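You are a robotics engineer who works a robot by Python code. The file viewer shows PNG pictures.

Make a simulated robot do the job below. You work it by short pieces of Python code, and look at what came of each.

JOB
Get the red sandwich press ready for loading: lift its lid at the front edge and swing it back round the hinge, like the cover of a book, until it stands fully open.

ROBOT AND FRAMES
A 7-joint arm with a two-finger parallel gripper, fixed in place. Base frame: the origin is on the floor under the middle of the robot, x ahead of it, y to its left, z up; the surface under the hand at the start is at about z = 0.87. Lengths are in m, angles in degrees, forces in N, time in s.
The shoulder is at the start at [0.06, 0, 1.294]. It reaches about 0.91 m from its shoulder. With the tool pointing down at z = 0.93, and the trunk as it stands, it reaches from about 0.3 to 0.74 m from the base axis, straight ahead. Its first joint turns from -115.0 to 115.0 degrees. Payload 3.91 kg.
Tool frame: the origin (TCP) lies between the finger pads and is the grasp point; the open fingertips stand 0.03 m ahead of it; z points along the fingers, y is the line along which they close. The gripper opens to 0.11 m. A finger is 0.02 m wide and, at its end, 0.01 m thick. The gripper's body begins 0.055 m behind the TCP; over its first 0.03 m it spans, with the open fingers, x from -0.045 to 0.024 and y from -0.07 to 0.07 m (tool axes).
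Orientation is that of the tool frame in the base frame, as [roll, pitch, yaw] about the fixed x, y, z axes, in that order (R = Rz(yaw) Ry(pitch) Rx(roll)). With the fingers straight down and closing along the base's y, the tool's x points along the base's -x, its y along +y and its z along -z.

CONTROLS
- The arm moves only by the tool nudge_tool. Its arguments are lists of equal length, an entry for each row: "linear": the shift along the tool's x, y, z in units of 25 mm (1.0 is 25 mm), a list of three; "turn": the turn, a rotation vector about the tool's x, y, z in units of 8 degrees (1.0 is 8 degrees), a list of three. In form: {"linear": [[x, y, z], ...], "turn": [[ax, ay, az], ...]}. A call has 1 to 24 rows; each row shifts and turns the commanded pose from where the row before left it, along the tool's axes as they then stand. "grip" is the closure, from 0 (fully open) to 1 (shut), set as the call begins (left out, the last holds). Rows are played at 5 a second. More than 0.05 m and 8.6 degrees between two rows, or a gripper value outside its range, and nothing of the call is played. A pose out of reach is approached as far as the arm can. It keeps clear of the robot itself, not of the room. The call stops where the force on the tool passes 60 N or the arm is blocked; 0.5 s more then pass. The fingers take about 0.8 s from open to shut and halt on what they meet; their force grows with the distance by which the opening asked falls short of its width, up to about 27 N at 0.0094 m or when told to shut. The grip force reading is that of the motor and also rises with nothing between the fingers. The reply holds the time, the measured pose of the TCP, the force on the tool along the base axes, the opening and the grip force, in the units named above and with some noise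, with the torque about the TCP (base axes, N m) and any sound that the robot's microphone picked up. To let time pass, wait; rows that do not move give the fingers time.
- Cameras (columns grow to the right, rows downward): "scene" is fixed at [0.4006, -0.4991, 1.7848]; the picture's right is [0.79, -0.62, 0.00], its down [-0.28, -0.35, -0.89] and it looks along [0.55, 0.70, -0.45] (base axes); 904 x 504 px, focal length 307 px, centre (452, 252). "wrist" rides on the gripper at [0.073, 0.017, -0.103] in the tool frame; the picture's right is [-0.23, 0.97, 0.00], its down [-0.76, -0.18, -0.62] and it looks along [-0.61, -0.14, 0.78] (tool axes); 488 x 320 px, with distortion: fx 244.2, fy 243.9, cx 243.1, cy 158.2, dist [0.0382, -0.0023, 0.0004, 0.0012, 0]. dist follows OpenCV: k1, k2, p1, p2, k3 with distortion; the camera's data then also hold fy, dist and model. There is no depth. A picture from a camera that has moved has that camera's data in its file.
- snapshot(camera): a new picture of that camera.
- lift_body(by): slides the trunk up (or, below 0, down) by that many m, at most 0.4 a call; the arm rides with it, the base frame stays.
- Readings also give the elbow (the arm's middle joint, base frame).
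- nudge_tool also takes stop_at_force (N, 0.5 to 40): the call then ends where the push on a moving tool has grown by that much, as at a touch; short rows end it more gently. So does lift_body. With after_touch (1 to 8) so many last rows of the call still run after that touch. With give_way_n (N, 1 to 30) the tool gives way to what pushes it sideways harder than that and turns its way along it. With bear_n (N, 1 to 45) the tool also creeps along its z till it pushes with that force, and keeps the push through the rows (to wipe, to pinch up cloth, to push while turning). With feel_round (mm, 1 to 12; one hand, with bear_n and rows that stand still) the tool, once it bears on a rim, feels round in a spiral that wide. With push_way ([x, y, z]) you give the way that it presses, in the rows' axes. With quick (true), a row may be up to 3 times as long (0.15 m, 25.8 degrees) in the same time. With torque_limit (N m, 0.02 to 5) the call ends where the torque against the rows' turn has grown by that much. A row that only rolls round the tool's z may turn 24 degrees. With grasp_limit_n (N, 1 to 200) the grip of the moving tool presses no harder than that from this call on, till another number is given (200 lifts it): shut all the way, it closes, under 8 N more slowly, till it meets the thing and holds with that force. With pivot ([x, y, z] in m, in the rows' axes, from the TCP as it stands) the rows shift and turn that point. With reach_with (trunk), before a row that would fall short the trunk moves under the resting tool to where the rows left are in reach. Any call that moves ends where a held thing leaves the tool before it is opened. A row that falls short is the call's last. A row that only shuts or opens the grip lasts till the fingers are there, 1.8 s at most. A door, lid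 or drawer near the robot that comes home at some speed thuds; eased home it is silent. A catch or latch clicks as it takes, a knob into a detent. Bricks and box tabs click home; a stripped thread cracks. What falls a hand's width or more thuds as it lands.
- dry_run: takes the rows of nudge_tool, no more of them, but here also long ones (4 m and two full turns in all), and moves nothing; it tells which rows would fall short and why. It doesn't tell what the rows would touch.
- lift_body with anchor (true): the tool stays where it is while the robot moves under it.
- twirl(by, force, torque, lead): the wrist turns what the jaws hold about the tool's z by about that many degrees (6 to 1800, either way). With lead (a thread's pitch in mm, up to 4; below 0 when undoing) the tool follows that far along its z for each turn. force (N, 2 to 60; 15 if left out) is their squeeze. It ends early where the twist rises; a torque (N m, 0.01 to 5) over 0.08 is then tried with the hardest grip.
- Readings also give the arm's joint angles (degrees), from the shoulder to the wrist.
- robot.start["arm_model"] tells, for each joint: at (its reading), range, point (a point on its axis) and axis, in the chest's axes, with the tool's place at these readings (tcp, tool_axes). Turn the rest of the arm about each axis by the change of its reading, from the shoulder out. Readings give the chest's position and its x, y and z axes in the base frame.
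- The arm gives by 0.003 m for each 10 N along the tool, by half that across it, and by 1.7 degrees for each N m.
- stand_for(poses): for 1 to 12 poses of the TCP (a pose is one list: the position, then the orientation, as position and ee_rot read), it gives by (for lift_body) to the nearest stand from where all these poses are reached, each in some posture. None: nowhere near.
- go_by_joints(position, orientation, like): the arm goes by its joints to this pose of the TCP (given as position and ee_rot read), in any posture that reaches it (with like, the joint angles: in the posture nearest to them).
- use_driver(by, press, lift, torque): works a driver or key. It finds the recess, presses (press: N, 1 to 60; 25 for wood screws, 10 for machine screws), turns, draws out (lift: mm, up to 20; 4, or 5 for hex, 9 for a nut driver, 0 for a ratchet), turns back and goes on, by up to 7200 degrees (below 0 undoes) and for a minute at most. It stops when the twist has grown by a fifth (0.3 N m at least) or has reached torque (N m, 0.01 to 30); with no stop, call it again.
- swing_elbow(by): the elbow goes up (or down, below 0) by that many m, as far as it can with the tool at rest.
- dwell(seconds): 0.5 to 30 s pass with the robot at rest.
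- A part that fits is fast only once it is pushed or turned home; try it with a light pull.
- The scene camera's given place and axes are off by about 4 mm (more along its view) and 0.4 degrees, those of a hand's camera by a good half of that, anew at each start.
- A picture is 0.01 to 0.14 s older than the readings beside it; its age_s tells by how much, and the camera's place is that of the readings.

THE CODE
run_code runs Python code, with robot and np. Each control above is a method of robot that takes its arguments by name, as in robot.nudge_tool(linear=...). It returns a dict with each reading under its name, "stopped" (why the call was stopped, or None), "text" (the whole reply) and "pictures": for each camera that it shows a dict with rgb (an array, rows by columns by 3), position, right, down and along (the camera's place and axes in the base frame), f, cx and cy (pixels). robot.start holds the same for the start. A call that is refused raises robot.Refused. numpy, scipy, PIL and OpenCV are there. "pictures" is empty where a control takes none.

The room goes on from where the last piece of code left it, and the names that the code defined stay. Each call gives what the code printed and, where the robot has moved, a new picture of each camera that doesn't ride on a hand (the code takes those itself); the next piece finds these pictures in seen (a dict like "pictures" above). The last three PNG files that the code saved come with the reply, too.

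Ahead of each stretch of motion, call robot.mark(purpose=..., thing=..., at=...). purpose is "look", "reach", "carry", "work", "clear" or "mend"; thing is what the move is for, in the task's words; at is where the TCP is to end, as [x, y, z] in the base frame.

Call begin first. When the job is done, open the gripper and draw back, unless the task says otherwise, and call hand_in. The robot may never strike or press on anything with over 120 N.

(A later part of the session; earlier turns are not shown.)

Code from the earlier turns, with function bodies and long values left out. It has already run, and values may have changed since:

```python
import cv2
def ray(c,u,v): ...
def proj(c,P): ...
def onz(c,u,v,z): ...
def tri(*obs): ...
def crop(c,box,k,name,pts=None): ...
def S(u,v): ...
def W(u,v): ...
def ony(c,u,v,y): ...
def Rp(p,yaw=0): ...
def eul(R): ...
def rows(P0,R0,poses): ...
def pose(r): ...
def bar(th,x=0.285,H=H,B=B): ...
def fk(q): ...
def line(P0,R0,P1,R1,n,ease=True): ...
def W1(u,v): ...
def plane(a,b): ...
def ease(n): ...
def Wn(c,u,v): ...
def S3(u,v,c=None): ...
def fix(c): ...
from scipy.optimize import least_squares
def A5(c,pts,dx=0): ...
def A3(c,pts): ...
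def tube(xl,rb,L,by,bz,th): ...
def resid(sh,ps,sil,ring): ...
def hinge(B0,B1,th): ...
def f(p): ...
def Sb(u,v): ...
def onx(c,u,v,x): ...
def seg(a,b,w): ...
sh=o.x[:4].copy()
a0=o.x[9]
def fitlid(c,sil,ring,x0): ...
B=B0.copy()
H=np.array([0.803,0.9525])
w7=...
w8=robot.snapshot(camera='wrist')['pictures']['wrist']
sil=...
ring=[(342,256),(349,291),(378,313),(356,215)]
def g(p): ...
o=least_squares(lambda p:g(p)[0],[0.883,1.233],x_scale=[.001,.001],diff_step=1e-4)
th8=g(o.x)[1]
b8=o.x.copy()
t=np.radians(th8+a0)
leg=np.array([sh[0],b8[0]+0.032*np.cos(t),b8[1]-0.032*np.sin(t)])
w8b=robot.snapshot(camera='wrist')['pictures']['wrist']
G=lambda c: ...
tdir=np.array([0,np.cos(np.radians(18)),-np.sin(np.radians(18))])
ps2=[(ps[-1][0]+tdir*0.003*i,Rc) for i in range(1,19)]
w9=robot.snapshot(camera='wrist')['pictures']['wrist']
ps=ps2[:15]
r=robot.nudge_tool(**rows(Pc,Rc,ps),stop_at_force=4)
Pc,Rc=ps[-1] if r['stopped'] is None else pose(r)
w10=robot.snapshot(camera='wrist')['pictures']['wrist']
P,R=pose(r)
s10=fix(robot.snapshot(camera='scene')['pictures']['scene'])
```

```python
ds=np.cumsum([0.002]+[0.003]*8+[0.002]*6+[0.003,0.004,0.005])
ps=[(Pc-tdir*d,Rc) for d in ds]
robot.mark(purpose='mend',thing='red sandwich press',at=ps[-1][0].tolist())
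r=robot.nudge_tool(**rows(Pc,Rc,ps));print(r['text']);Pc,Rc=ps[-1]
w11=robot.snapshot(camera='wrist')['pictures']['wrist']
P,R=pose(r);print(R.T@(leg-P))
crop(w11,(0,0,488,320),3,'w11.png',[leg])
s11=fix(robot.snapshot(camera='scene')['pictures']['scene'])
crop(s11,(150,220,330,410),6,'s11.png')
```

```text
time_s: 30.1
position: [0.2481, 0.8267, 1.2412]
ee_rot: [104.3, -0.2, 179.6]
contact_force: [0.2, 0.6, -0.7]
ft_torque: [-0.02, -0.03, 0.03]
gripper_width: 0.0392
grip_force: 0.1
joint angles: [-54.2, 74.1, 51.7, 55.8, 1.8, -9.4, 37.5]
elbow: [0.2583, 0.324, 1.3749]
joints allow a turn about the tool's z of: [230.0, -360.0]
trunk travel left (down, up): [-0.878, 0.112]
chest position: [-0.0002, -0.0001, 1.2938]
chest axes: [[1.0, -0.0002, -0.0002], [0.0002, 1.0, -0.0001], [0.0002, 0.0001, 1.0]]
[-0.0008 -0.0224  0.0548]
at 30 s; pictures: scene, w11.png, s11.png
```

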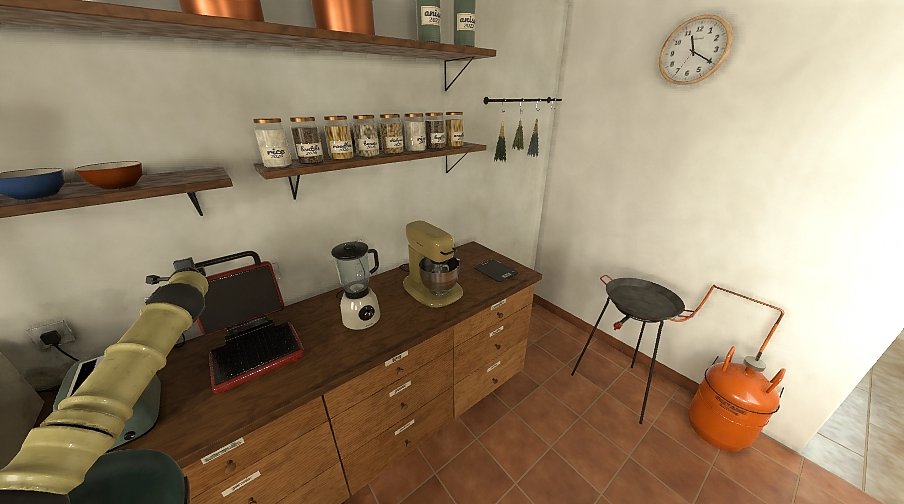

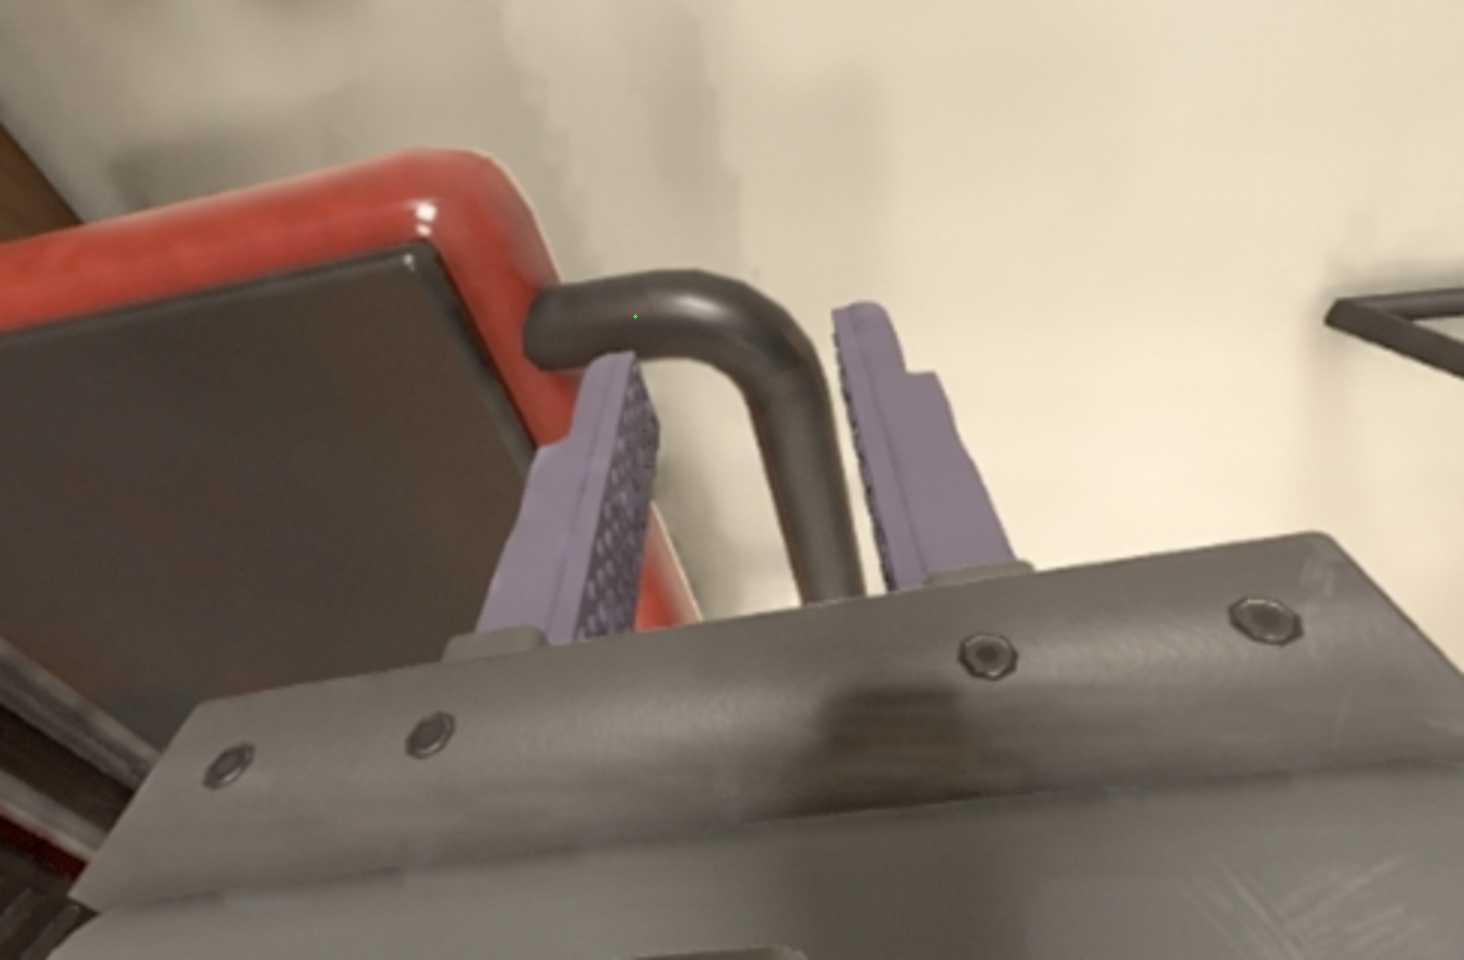

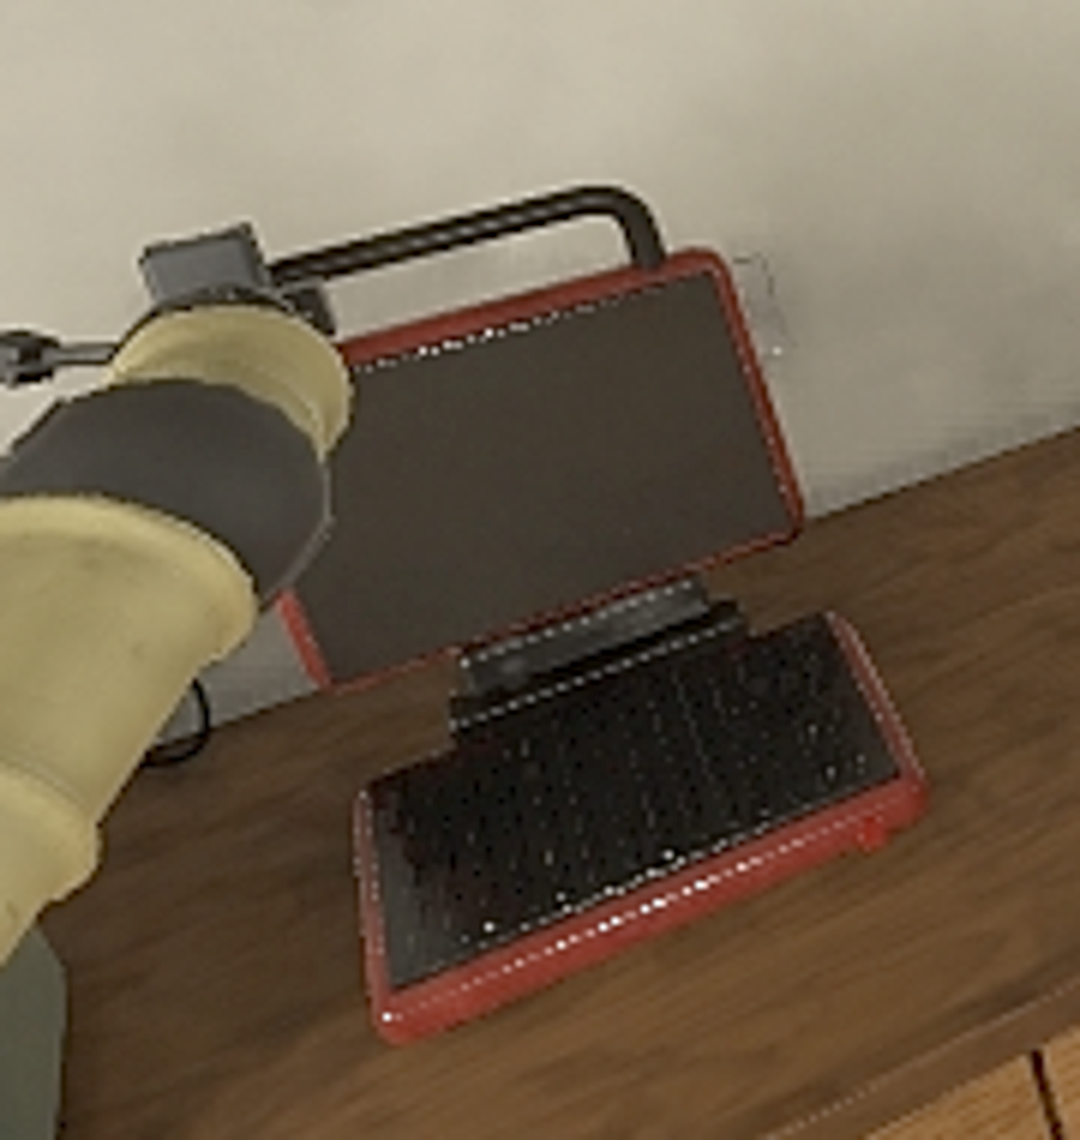

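```python
end=np.array([0.22,0.62,1.30])
ps=line(Pc,Rc,end,Rp(30),8)
d=robot.dry_run(**rows(Pc,Rc,ps));print(d['text'])
if 'would fall short' not in d['text']:
    robot.mark(purpose='clear',thing='red sandwich press',at=end.tolist())
    r=robot.nudge_tool(**rows(Pc,Rc,ps),grip=0.0);print(r['text']);Pc,Rc=ps[-1]
    w12=robot.snapshot(camera='wrist')['pictures']['wrist']
    crop(w12,(0,0,488,320),2,'w12.png',[leg])
    s12=fix(robot.snapshot(camera='scene')['pictures']['scene'])
    crop(s12,(150,220,330,410),6,'s12.png')
```

```text
every row is in reach
time_s: 32.4
position: [0.2188, 0.6202, 1.2994]
ee_rot: [120.0, 0.0, 179.6]
contact_force: [-0.3, 0.8, 0.0]
ft_torque: [0.01, 0.0, 0.02]
gripper_width: 0.1102
grip_force: 0.0
joint angles: [-37.2, 39.8, 47.7, 106.6, 17.0, -14.5, 43.2]
elbow: [0.2576, 0.1813, 1.5749]
joints allow a turn about the tool's z of: [230.0, -330.0]
trunk travel left (down, up): [-0.878, 0.112]
chest position: [-0.0004, -0.0002, 1.2938]
chest axes: [[1.0, 0.0001, 0.0001], [-0.0001, 1.0, -0.0001], [-0.0001, 0.0001, 1.0]]
at 32 s; pictures: scene, w12.png, s12.png
```

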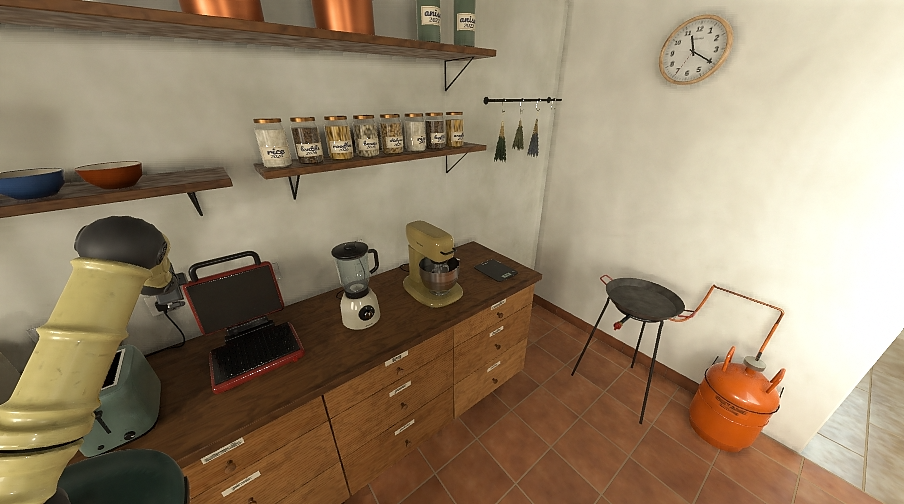

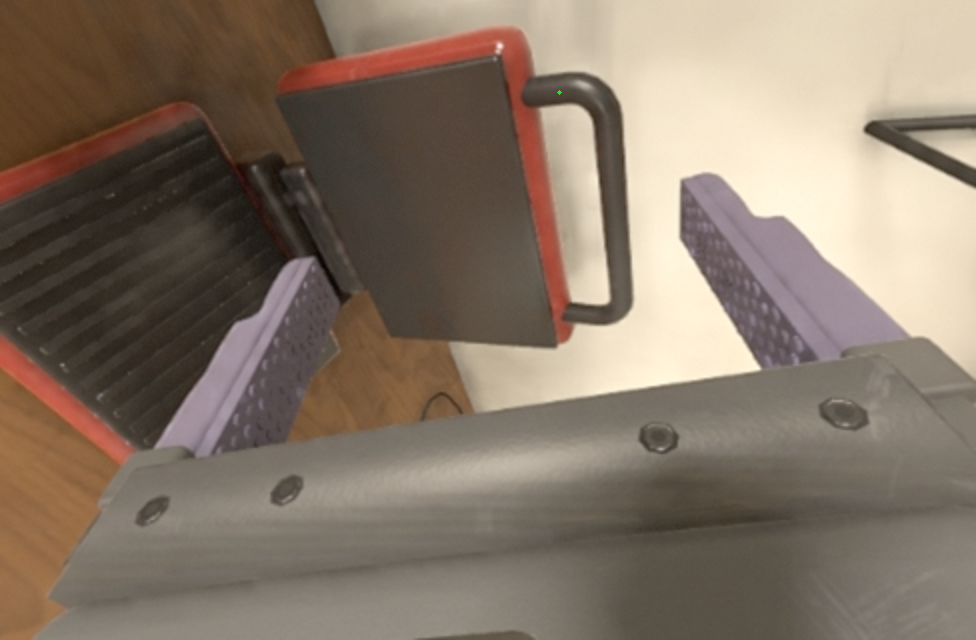

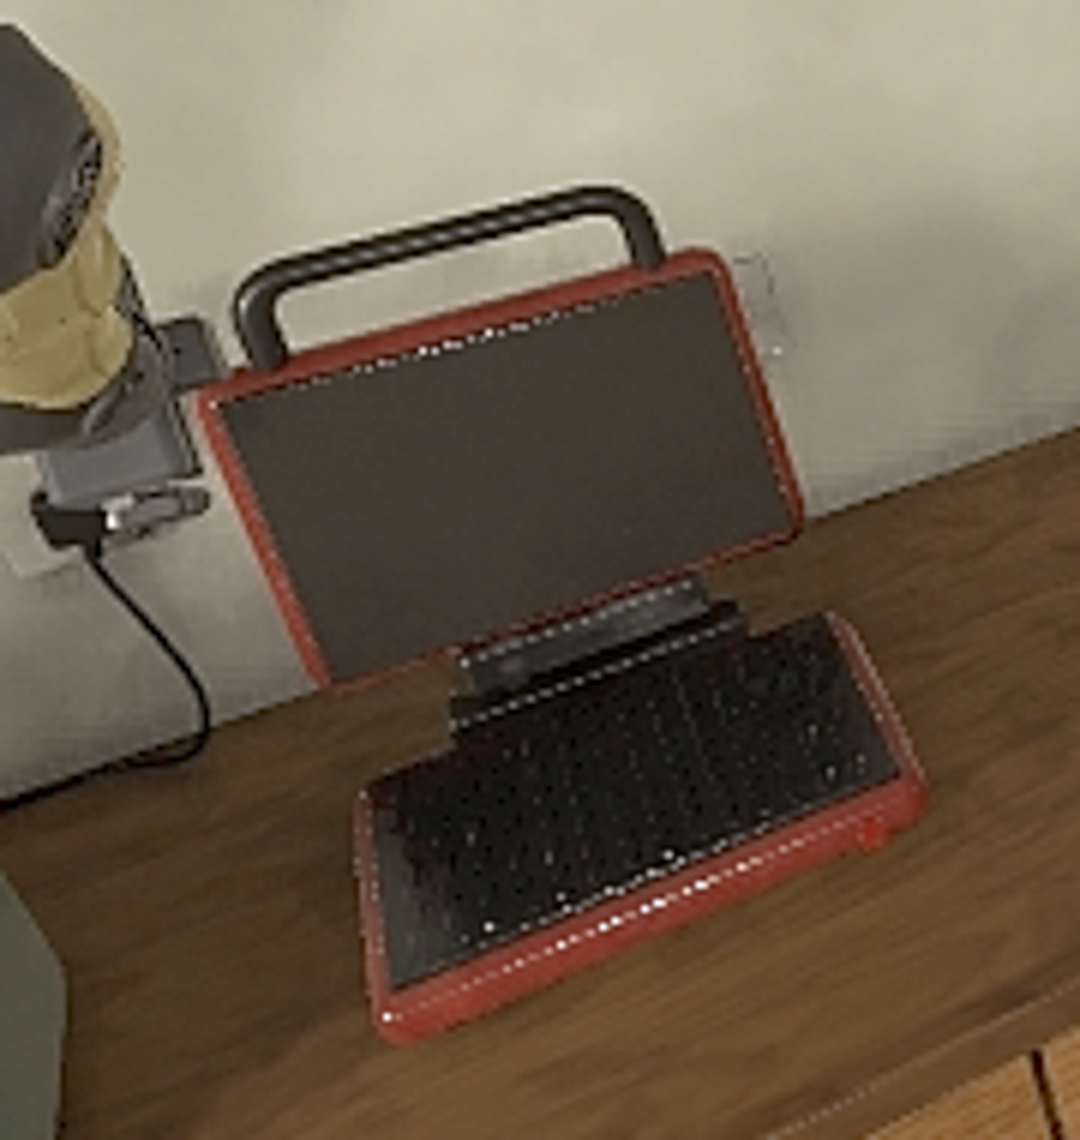

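Request:
hand_in()

```text
Handed in.
```

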